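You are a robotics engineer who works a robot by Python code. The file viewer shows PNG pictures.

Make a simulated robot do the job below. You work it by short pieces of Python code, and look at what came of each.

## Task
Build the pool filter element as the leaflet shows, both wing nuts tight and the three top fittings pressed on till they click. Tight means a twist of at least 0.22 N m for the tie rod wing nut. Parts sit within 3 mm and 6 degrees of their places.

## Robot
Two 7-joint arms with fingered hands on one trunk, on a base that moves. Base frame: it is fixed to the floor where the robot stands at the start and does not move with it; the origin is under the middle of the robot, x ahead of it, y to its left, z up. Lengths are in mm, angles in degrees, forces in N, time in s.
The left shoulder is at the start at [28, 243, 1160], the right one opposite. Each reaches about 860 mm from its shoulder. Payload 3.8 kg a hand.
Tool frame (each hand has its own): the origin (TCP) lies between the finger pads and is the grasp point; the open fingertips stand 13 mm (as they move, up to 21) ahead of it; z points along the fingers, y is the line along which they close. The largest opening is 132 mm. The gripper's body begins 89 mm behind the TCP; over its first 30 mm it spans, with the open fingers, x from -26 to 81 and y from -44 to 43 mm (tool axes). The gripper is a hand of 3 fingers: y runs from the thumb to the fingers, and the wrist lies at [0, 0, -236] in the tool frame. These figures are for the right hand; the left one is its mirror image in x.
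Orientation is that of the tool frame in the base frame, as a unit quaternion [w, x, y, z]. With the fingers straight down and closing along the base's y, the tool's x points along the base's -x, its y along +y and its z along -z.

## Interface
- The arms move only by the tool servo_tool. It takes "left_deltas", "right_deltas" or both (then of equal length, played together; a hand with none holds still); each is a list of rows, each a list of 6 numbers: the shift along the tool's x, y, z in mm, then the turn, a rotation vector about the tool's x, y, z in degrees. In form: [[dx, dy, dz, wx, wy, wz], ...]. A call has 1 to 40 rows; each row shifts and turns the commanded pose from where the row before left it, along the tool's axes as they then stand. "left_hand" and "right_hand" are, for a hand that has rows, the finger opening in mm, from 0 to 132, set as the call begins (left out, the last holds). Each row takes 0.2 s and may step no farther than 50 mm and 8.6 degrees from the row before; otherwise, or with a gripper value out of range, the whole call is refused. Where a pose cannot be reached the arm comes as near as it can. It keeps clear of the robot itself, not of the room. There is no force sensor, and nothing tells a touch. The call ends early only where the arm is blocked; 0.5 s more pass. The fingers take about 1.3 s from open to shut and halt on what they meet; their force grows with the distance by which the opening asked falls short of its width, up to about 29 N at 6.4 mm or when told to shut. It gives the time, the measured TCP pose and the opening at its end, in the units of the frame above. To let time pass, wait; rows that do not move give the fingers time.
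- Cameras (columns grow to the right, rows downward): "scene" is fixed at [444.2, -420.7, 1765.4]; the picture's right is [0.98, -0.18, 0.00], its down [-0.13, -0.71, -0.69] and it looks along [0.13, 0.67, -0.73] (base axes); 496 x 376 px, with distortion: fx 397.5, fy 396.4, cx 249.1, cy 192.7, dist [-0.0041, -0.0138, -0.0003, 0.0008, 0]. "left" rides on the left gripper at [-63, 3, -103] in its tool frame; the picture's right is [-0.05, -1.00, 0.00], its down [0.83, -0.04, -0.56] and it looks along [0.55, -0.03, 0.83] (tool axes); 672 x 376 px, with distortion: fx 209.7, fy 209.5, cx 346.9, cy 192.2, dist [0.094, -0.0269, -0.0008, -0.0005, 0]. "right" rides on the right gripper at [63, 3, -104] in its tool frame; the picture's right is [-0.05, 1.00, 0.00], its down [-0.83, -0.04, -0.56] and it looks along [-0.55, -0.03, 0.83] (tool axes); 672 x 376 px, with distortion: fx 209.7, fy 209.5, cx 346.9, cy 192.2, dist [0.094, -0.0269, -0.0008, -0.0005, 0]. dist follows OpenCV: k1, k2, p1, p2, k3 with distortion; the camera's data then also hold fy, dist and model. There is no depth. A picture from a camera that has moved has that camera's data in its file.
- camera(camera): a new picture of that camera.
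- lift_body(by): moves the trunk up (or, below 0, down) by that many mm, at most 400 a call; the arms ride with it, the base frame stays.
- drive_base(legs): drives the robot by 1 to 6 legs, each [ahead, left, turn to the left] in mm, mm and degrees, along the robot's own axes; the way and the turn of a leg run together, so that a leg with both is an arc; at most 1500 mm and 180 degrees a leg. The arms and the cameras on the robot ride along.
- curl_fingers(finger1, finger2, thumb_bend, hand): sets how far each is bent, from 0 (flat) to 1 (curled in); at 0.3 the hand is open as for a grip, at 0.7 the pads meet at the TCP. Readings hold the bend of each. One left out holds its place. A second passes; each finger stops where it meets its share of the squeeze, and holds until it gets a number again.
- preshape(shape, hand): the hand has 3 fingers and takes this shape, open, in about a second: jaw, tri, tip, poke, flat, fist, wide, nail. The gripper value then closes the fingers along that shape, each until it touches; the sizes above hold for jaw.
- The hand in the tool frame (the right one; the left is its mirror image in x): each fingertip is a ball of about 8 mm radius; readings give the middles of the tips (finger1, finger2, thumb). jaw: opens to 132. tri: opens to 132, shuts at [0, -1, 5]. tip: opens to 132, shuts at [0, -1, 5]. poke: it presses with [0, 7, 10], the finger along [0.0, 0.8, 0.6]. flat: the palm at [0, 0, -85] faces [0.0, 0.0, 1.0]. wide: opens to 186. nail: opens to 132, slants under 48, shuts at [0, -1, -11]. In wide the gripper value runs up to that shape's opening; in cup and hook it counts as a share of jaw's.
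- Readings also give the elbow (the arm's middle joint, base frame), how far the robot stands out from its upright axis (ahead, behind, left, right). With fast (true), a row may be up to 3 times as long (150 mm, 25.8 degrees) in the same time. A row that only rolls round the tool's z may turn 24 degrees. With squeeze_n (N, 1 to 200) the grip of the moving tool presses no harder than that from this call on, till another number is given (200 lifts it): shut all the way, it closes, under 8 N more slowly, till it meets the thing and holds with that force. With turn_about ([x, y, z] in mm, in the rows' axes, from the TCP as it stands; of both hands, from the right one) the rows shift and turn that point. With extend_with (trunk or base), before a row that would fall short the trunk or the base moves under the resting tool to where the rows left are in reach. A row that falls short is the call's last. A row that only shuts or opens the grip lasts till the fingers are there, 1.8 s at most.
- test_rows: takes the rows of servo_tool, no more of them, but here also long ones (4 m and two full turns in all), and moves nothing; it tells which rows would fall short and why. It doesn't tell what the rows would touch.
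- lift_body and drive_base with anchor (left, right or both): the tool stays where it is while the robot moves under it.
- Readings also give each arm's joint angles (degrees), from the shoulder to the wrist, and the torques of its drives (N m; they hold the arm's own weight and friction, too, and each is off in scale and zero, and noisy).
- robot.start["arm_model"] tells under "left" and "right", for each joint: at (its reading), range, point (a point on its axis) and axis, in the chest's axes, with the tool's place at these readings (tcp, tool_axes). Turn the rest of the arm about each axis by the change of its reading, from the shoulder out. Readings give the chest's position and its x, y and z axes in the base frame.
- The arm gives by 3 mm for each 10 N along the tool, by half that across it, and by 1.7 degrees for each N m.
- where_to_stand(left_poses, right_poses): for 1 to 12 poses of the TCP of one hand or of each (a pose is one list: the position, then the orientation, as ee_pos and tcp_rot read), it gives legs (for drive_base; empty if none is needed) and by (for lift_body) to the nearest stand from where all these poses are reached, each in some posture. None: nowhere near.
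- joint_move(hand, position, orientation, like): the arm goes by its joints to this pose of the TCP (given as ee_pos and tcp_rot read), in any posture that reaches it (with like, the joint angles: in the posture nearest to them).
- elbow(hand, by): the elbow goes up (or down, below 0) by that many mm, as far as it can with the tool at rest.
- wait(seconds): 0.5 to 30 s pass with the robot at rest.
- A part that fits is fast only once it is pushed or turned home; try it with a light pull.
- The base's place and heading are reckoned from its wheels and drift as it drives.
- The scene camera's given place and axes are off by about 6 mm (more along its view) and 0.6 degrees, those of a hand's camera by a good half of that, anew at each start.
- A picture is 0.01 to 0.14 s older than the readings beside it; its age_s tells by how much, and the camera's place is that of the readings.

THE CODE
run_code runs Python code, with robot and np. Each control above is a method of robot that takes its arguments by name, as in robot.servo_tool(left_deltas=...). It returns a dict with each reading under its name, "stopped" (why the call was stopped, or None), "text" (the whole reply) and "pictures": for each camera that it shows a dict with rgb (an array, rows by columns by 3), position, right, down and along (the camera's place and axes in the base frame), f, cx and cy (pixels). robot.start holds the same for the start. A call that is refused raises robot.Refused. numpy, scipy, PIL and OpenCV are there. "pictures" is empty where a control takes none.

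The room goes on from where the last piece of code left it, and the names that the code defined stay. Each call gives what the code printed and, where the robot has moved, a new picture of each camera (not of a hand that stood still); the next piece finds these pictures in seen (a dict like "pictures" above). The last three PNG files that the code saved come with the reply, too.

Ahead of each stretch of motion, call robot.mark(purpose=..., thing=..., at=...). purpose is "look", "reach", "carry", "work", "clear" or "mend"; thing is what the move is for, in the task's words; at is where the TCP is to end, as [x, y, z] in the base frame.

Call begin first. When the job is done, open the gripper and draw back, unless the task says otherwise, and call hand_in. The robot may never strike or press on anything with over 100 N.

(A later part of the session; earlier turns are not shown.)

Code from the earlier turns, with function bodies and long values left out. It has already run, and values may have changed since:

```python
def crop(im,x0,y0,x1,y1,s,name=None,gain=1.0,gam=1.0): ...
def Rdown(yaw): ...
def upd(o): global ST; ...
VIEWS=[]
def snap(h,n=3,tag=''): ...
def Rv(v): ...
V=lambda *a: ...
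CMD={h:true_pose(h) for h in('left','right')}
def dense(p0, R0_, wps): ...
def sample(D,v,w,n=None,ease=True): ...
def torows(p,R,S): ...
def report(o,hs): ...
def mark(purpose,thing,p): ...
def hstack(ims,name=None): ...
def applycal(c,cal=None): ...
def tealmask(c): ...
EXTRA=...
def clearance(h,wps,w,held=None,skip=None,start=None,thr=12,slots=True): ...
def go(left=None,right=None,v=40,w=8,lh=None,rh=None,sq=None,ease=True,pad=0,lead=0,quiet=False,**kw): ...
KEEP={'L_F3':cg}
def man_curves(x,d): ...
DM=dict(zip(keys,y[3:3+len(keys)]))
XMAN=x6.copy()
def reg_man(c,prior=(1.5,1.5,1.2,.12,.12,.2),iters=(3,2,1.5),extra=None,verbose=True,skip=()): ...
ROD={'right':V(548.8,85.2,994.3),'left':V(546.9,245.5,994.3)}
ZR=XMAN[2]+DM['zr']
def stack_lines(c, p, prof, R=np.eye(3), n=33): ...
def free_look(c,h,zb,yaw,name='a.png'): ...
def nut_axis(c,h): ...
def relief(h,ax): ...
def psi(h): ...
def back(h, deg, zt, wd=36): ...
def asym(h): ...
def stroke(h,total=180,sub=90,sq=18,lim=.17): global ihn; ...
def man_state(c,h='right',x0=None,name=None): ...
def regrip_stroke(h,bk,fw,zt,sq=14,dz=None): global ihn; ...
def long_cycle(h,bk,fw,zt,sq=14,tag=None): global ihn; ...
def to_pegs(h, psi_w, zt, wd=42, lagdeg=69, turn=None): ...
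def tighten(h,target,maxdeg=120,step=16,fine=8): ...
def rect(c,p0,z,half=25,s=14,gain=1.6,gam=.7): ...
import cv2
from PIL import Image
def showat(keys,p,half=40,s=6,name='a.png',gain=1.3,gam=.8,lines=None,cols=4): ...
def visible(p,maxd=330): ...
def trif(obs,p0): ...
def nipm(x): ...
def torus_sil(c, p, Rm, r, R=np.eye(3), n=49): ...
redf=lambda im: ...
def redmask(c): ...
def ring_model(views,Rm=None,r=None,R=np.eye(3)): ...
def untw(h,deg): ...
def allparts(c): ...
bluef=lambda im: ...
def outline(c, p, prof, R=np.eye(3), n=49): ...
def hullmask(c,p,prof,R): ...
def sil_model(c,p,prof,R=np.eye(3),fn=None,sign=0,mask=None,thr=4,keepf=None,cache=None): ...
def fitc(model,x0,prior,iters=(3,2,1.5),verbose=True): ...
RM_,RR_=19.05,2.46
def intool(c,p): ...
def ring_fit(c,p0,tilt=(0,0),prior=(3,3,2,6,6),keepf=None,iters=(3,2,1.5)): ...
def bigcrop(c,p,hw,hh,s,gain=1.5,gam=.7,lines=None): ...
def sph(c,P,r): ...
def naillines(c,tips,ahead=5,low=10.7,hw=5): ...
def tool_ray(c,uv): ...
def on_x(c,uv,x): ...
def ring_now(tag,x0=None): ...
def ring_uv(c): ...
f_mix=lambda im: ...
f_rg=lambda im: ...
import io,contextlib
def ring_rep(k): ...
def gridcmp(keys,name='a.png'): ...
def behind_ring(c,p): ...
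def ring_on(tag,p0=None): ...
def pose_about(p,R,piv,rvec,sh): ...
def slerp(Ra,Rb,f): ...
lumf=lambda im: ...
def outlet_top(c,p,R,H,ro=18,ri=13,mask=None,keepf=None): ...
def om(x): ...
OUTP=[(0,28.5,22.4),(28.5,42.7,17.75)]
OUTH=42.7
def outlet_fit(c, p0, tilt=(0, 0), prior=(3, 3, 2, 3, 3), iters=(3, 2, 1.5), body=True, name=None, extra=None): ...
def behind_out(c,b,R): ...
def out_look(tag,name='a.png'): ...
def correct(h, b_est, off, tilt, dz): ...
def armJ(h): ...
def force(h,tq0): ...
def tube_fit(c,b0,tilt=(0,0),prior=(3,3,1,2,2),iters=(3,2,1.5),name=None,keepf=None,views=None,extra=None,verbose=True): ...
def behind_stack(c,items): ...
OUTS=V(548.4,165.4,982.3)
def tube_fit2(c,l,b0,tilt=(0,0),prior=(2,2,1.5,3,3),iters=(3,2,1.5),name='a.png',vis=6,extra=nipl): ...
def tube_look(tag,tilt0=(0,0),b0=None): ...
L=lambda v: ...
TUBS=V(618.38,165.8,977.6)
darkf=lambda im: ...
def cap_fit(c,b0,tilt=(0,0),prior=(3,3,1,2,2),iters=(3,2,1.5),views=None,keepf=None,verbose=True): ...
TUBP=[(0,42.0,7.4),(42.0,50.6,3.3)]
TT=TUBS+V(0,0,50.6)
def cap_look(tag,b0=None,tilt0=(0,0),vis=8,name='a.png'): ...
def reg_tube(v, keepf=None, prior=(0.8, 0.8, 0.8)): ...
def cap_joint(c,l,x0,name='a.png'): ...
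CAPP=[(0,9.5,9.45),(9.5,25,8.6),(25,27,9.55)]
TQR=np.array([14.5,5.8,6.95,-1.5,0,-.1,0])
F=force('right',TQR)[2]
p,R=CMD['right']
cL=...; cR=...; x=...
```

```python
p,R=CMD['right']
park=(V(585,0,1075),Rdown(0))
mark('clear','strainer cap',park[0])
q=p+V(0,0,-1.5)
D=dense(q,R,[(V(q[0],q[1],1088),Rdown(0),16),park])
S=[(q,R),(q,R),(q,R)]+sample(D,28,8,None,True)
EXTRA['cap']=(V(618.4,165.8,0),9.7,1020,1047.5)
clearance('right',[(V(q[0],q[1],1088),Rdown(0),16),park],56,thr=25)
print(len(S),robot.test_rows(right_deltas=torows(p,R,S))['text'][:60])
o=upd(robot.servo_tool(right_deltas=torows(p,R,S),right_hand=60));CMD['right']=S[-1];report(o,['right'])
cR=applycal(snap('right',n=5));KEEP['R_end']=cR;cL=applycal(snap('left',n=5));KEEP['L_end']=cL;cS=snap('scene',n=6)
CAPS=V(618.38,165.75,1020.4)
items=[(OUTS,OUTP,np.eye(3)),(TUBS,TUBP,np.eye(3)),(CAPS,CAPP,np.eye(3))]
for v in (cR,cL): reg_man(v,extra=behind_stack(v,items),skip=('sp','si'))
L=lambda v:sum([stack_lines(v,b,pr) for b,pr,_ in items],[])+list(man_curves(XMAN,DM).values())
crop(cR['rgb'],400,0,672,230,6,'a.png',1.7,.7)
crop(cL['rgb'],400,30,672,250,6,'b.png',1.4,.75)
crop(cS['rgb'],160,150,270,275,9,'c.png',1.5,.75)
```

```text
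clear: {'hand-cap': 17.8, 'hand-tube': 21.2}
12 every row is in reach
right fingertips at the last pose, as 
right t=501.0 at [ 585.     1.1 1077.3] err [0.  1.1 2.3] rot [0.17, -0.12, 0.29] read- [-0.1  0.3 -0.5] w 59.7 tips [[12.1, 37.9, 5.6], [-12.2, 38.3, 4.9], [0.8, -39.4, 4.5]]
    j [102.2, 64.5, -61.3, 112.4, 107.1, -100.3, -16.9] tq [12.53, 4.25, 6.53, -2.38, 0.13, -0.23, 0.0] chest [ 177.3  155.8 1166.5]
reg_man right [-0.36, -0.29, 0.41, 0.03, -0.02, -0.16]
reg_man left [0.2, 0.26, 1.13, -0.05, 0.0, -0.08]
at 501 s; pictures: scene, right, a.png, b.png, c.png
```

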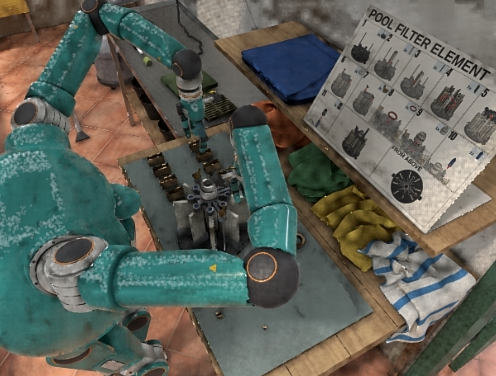

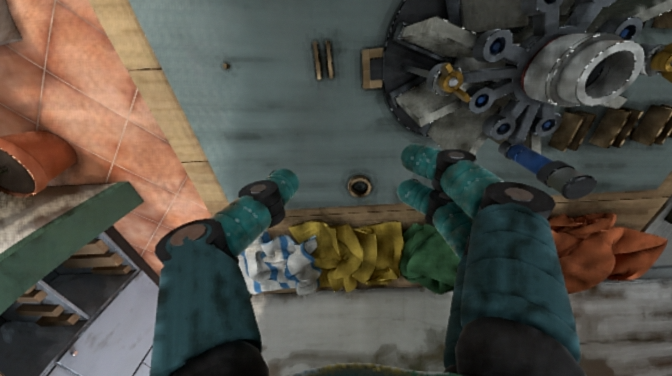

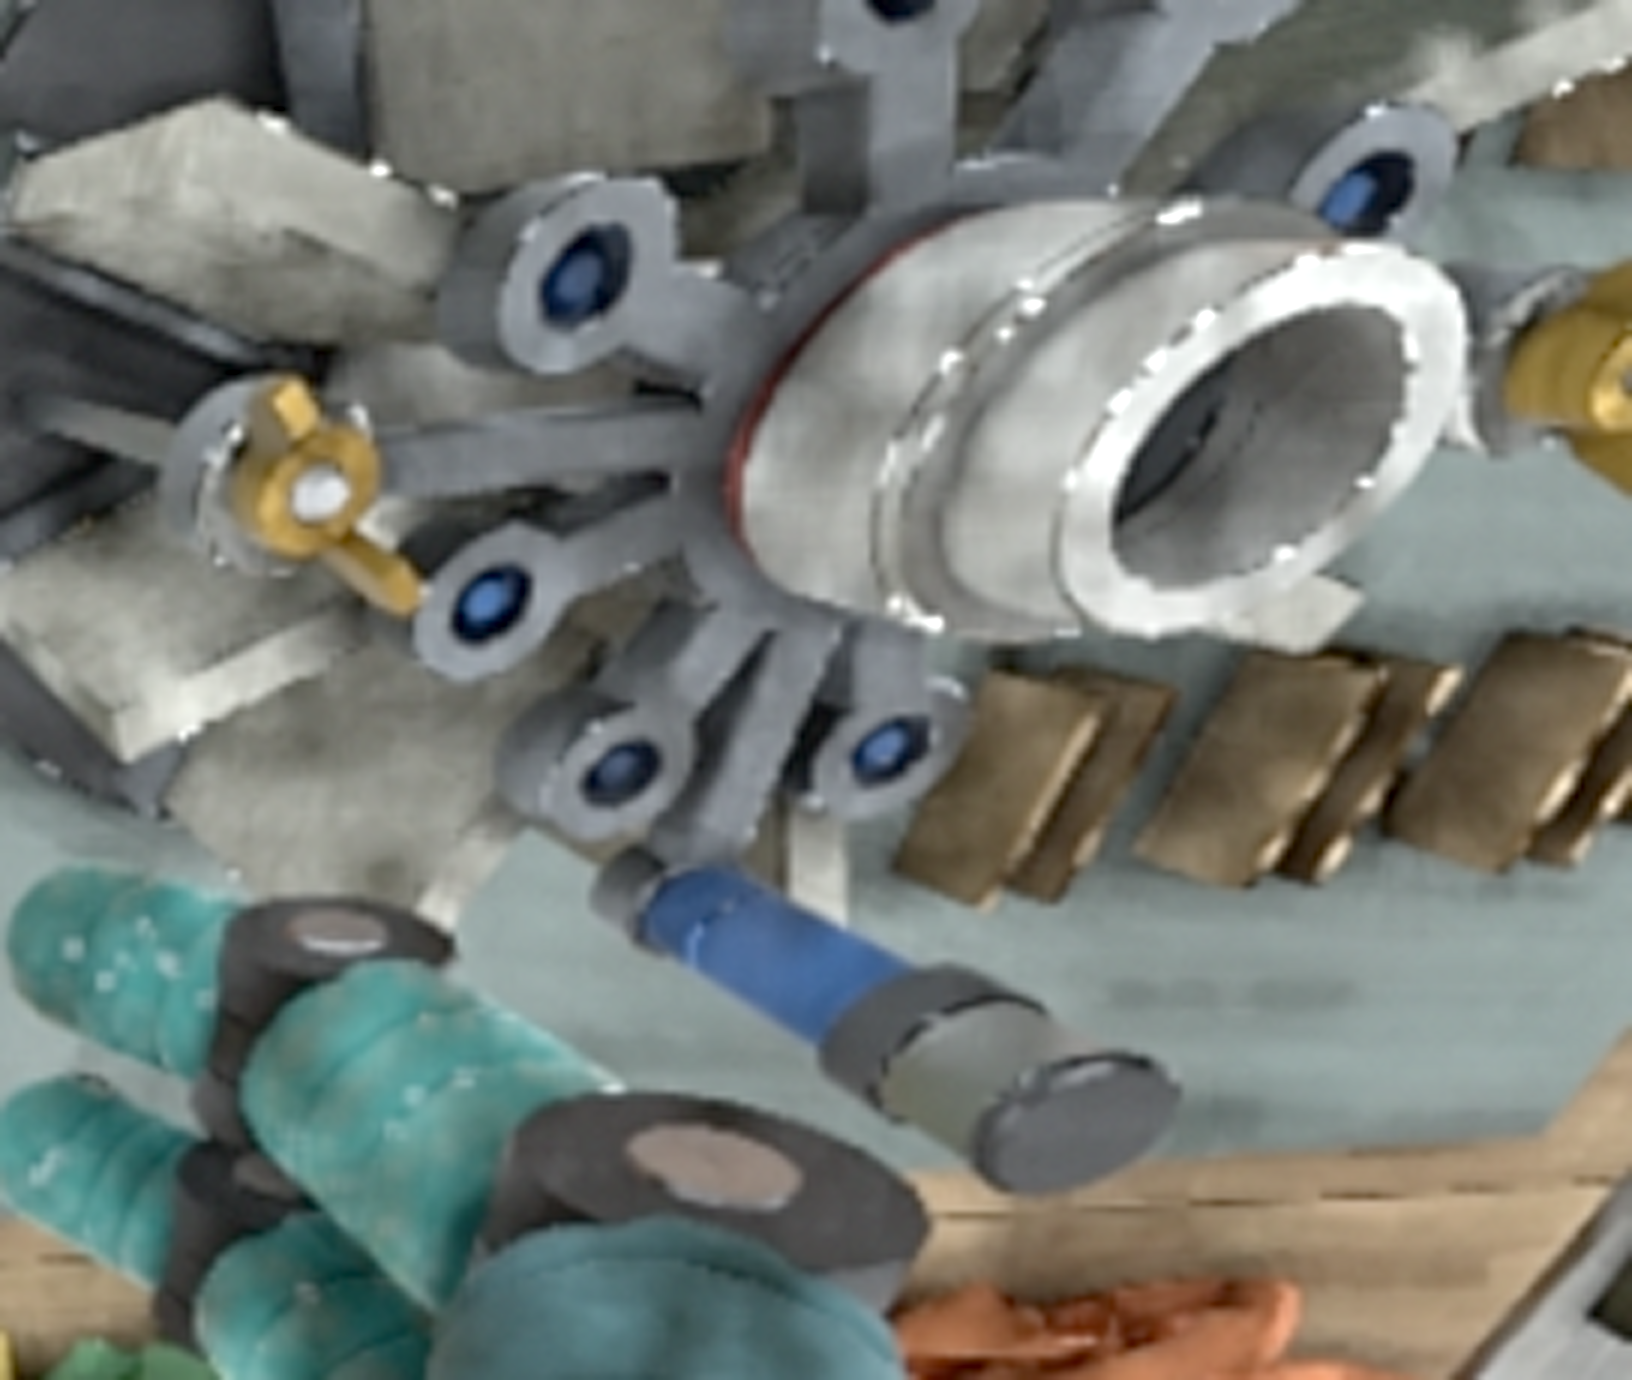

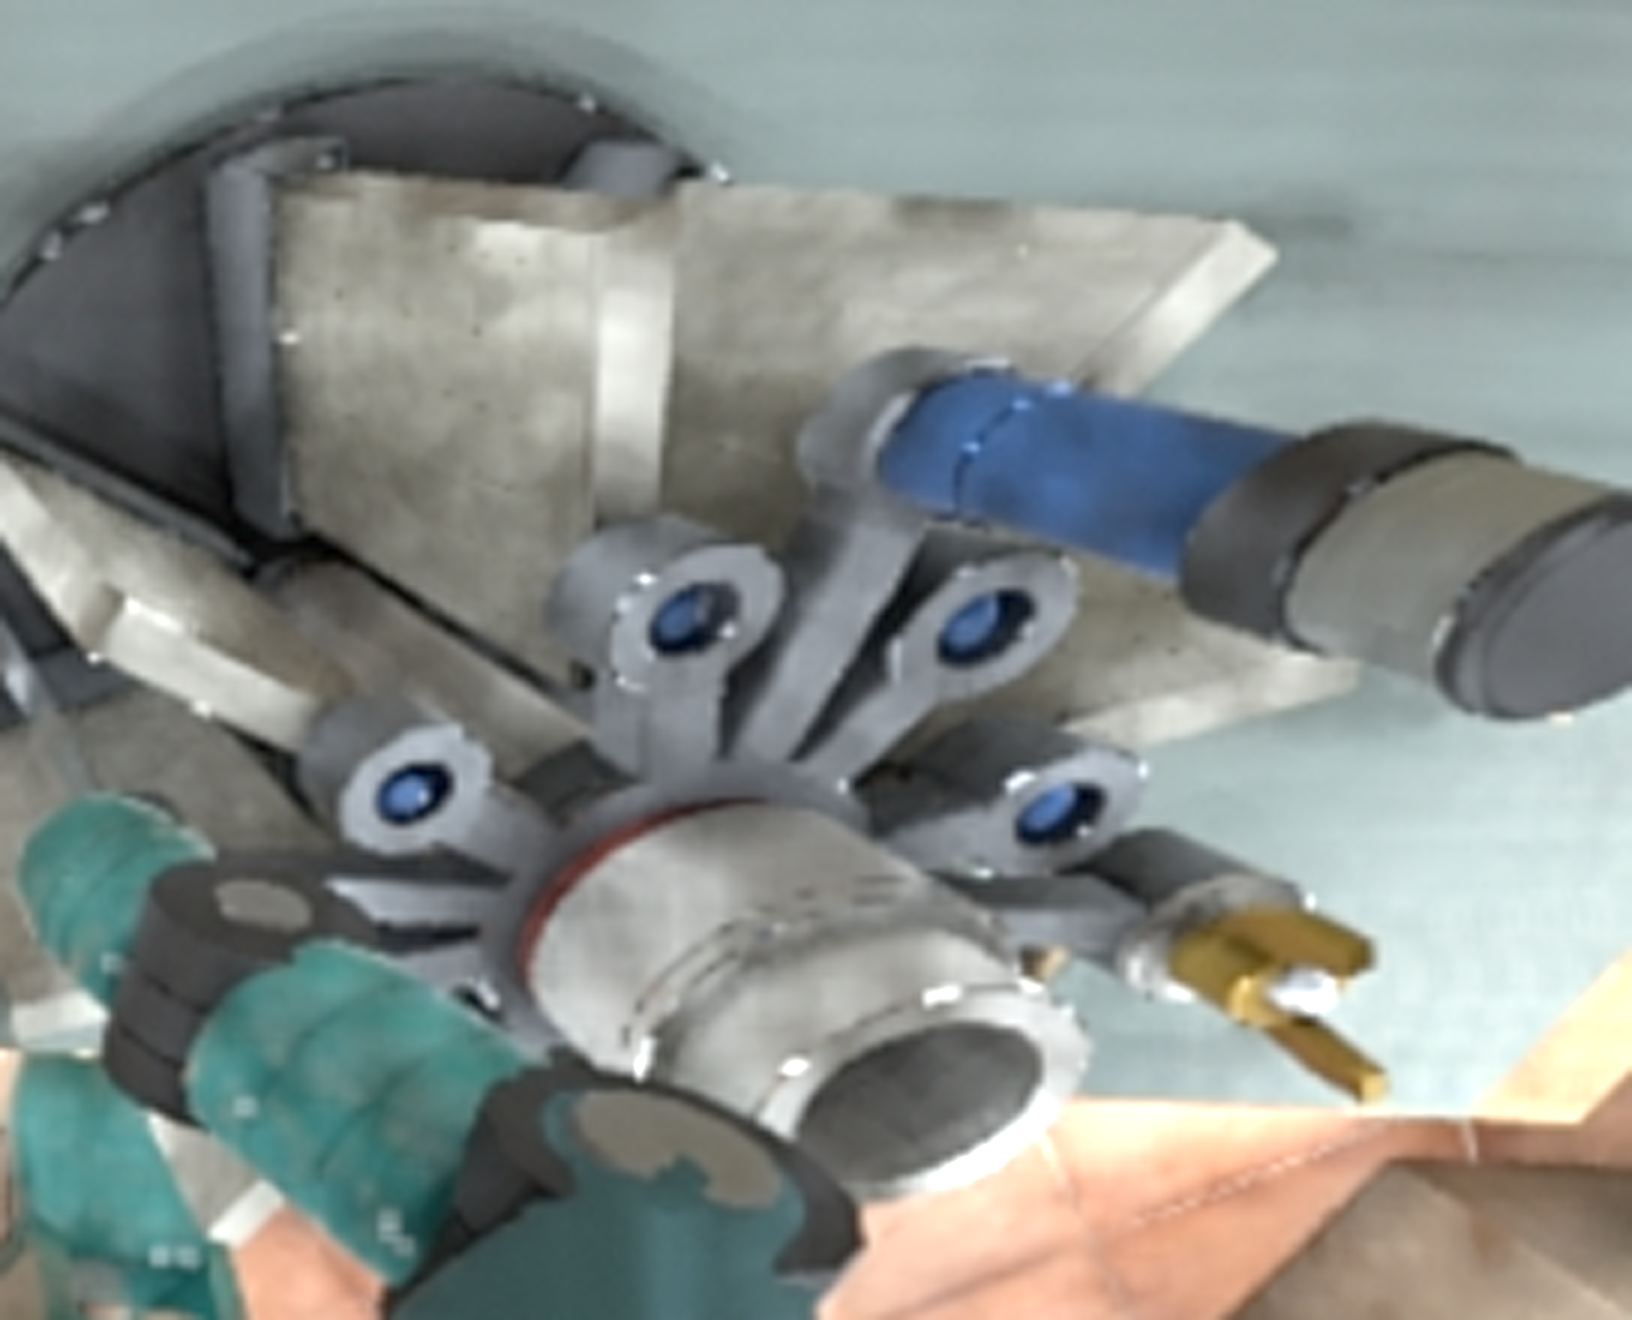

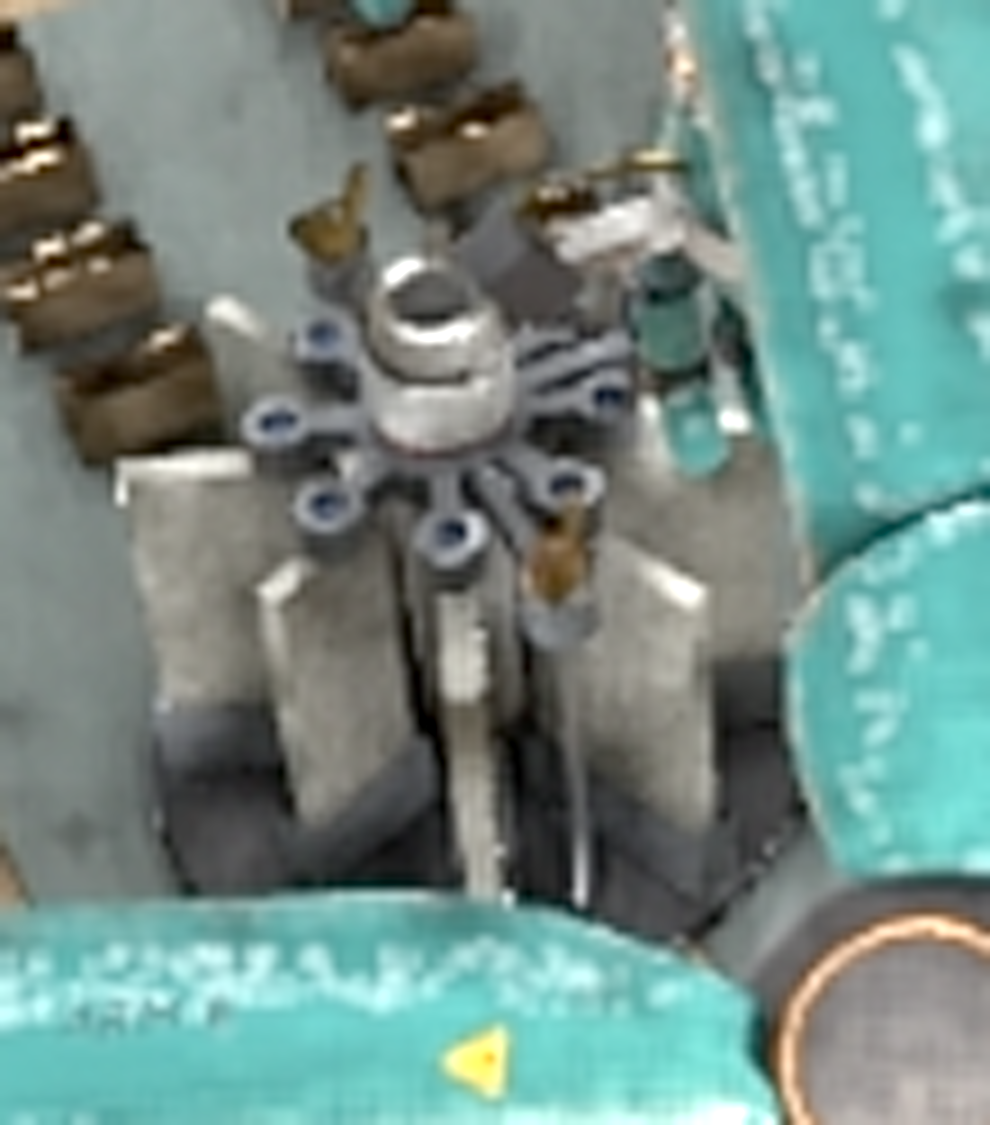

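```python
x,_=tube_fit(cR,TUBS,(0,0),prior=(2,2,2,4,4),views=[cL],keepf=lambda L:L[:,2]<1008,verbose=False);print('tube',np.round(x[:3]-TUBS,1),np.round(x[3:],1))
x,_=cap_fit(cR,CAPS,(0,0),prior=(2,2,2,4,4),views=[cL],verbose=False);print('cap',np.round(x[:3]-CAPS,1),np.round(x[3:],1))
mk={id(v):tealmask(v) for v in (cR,cL)};chs=[{},{}]
def m(x):
    R=Rv(V(x[3],x[4],0));out=[]
    for v,ch in zip((cR,cL),chs): out+=outlet_top(v,x[:3],R,OUTH,17.75,13,mk[id(v)])+sil_model(v,x[:3],OUTP[:1],R,mask=mk[id(v)],cache=ch,thr=3)
    return out
x=fitc(m,np.r_[OUTS,0,0],(2,2,2,4,4),verbose=False);print('outlet',np.round(x[:3]-V(XMAN[0],XMAN[1],ZR+2*RR_),1),np.round(x[3:],1))
ims=[rect(KEEP['R_t5'],ROD['right'],1000,25,8),rect(cR,ROD['right'],1000,25,8),rect(KEEP['L_t5'],ROD['left'],1000,25,8),rect(KEEP['L_o17'],ROD['left'],1000,25,8)]
Image.fromarray(np.hstack(ims)).save('a.png')
s0=robot.start['pictures']['scene']['rgb']
hstack([crop(s0,0,0,496,376,2,None,1.2,.85),crop(cS['rgb'],0,0,496,376,2,None,1.2,.85)],'b.png')
src=np.float32([[360,3],[496,70],[425,232],[305,122]])
allS=np.mean([v['rgb'].astype(float) for v in VIEWS if v['name']=='scene'][-4:],0)
M=cv2.getPerspectiveTransform(src,np.float32([[100,50],[1250,50],[1500,1100],[100,1100]]))
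Image.fromarray(np.clip(cv2.warpPerspective(allS.astype(np.float32),M,(1700,1200),flags=cv2.INTER_CUBIC)*1.3,0,255).astype(np.uint8)).save('c.png')
```

```text
tube [ 0.4 -0.  -0.3] [-0.  -0.9]
cap [ 0.3  0.4 -0.7] [ 1.6 -1.2]
outlet [-0.2 -0.1 -0.1] [-0.1  0.4]
at 501 s; pictures: a.png, b.png, c.png
```

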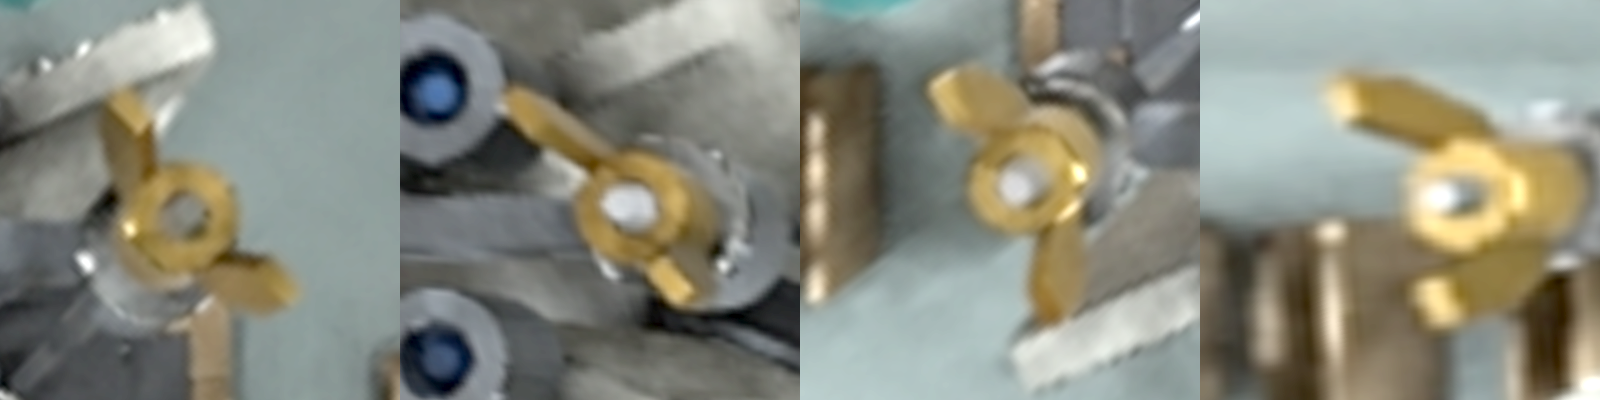

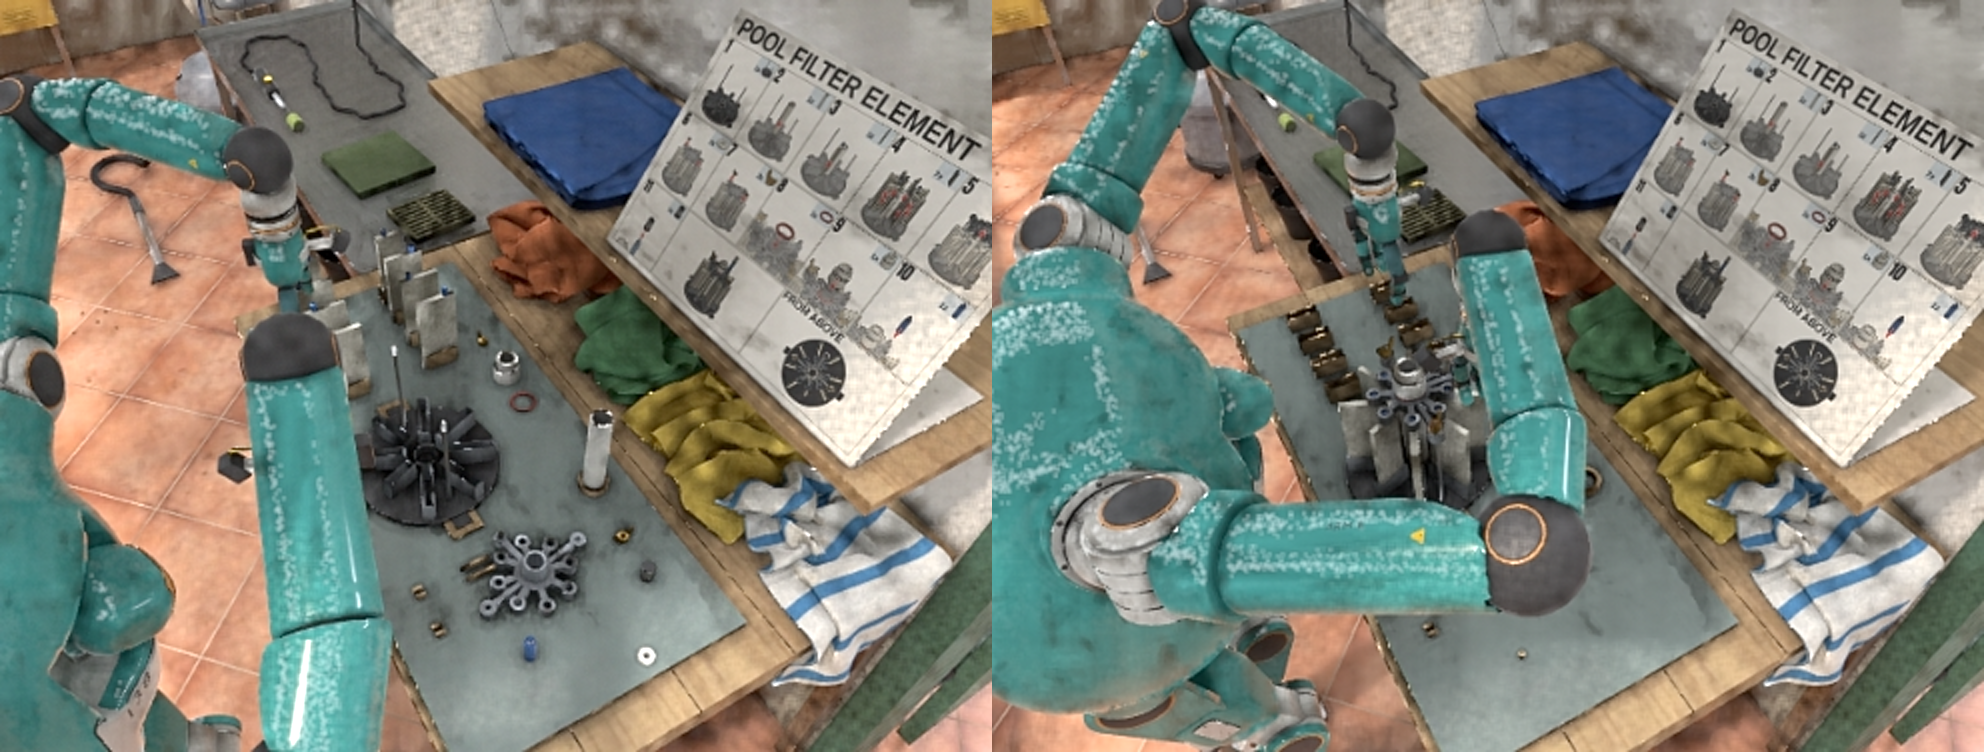

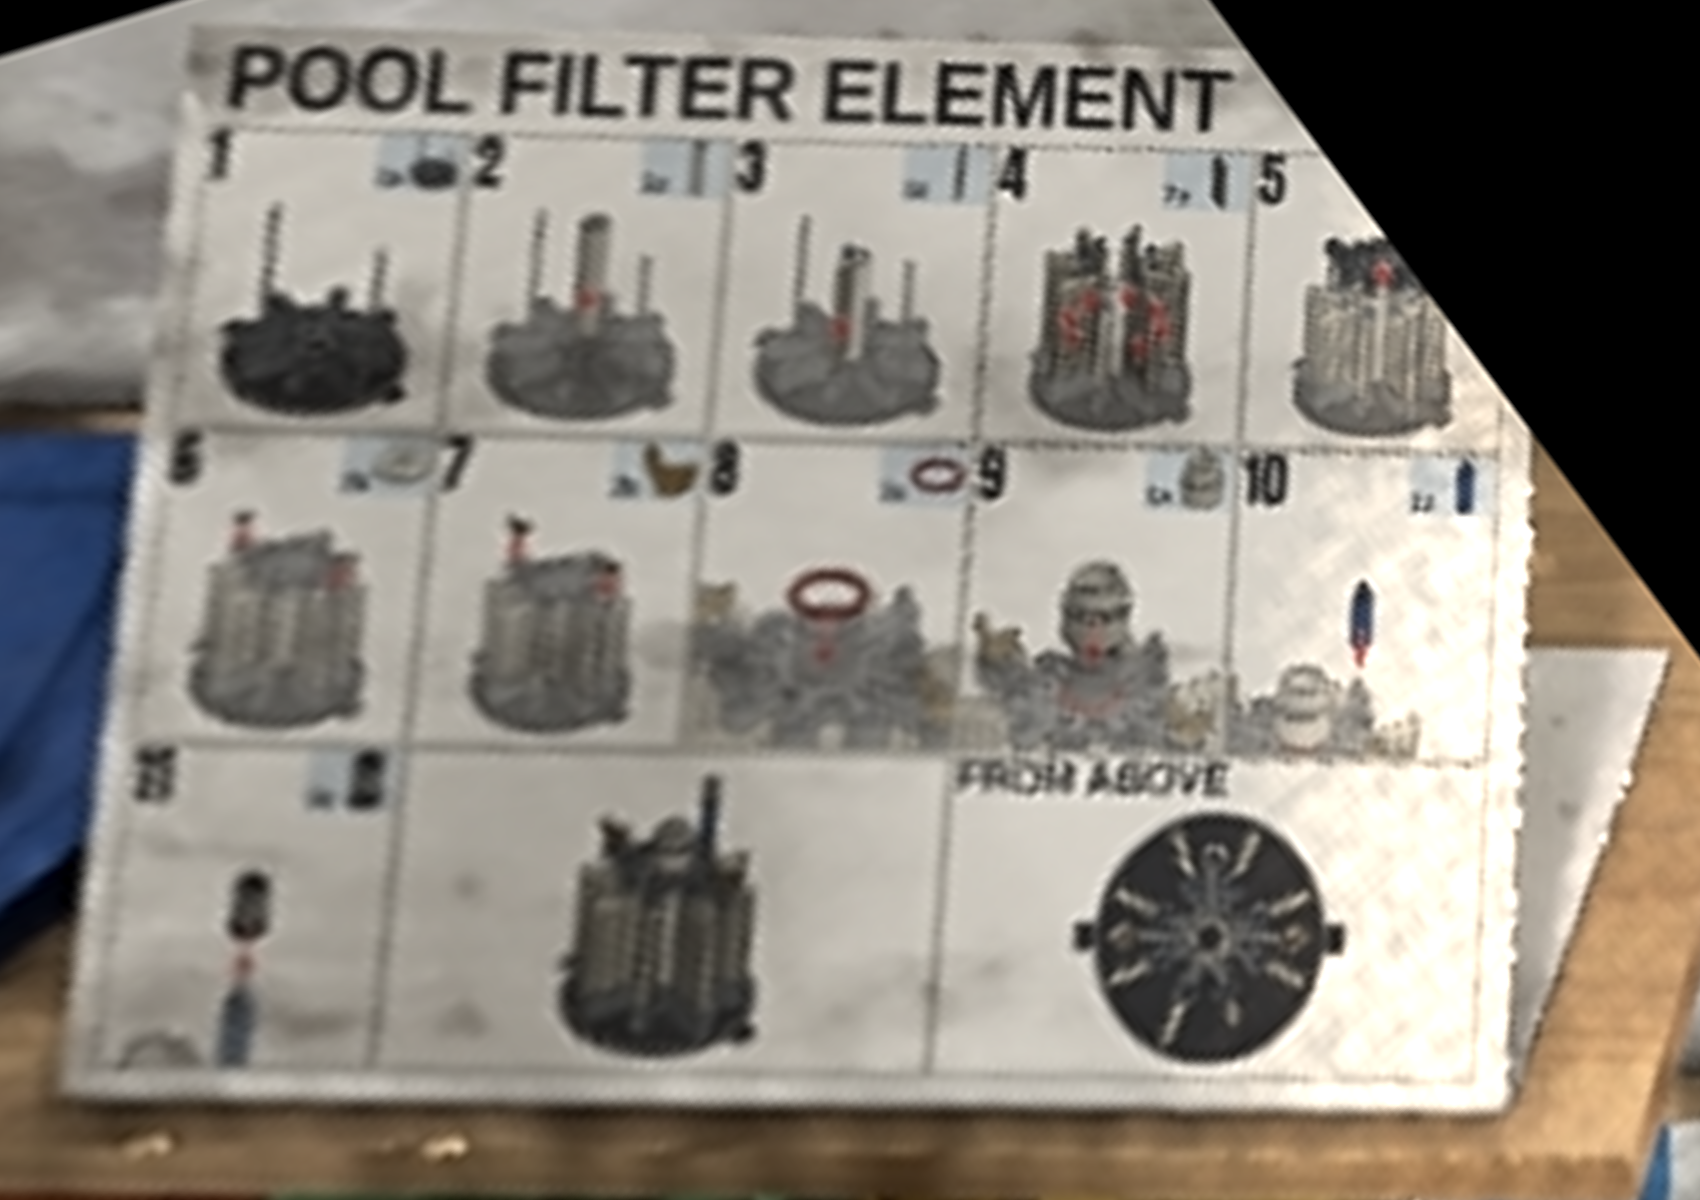

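Request:
hand_in()

```text
Handed in.
```

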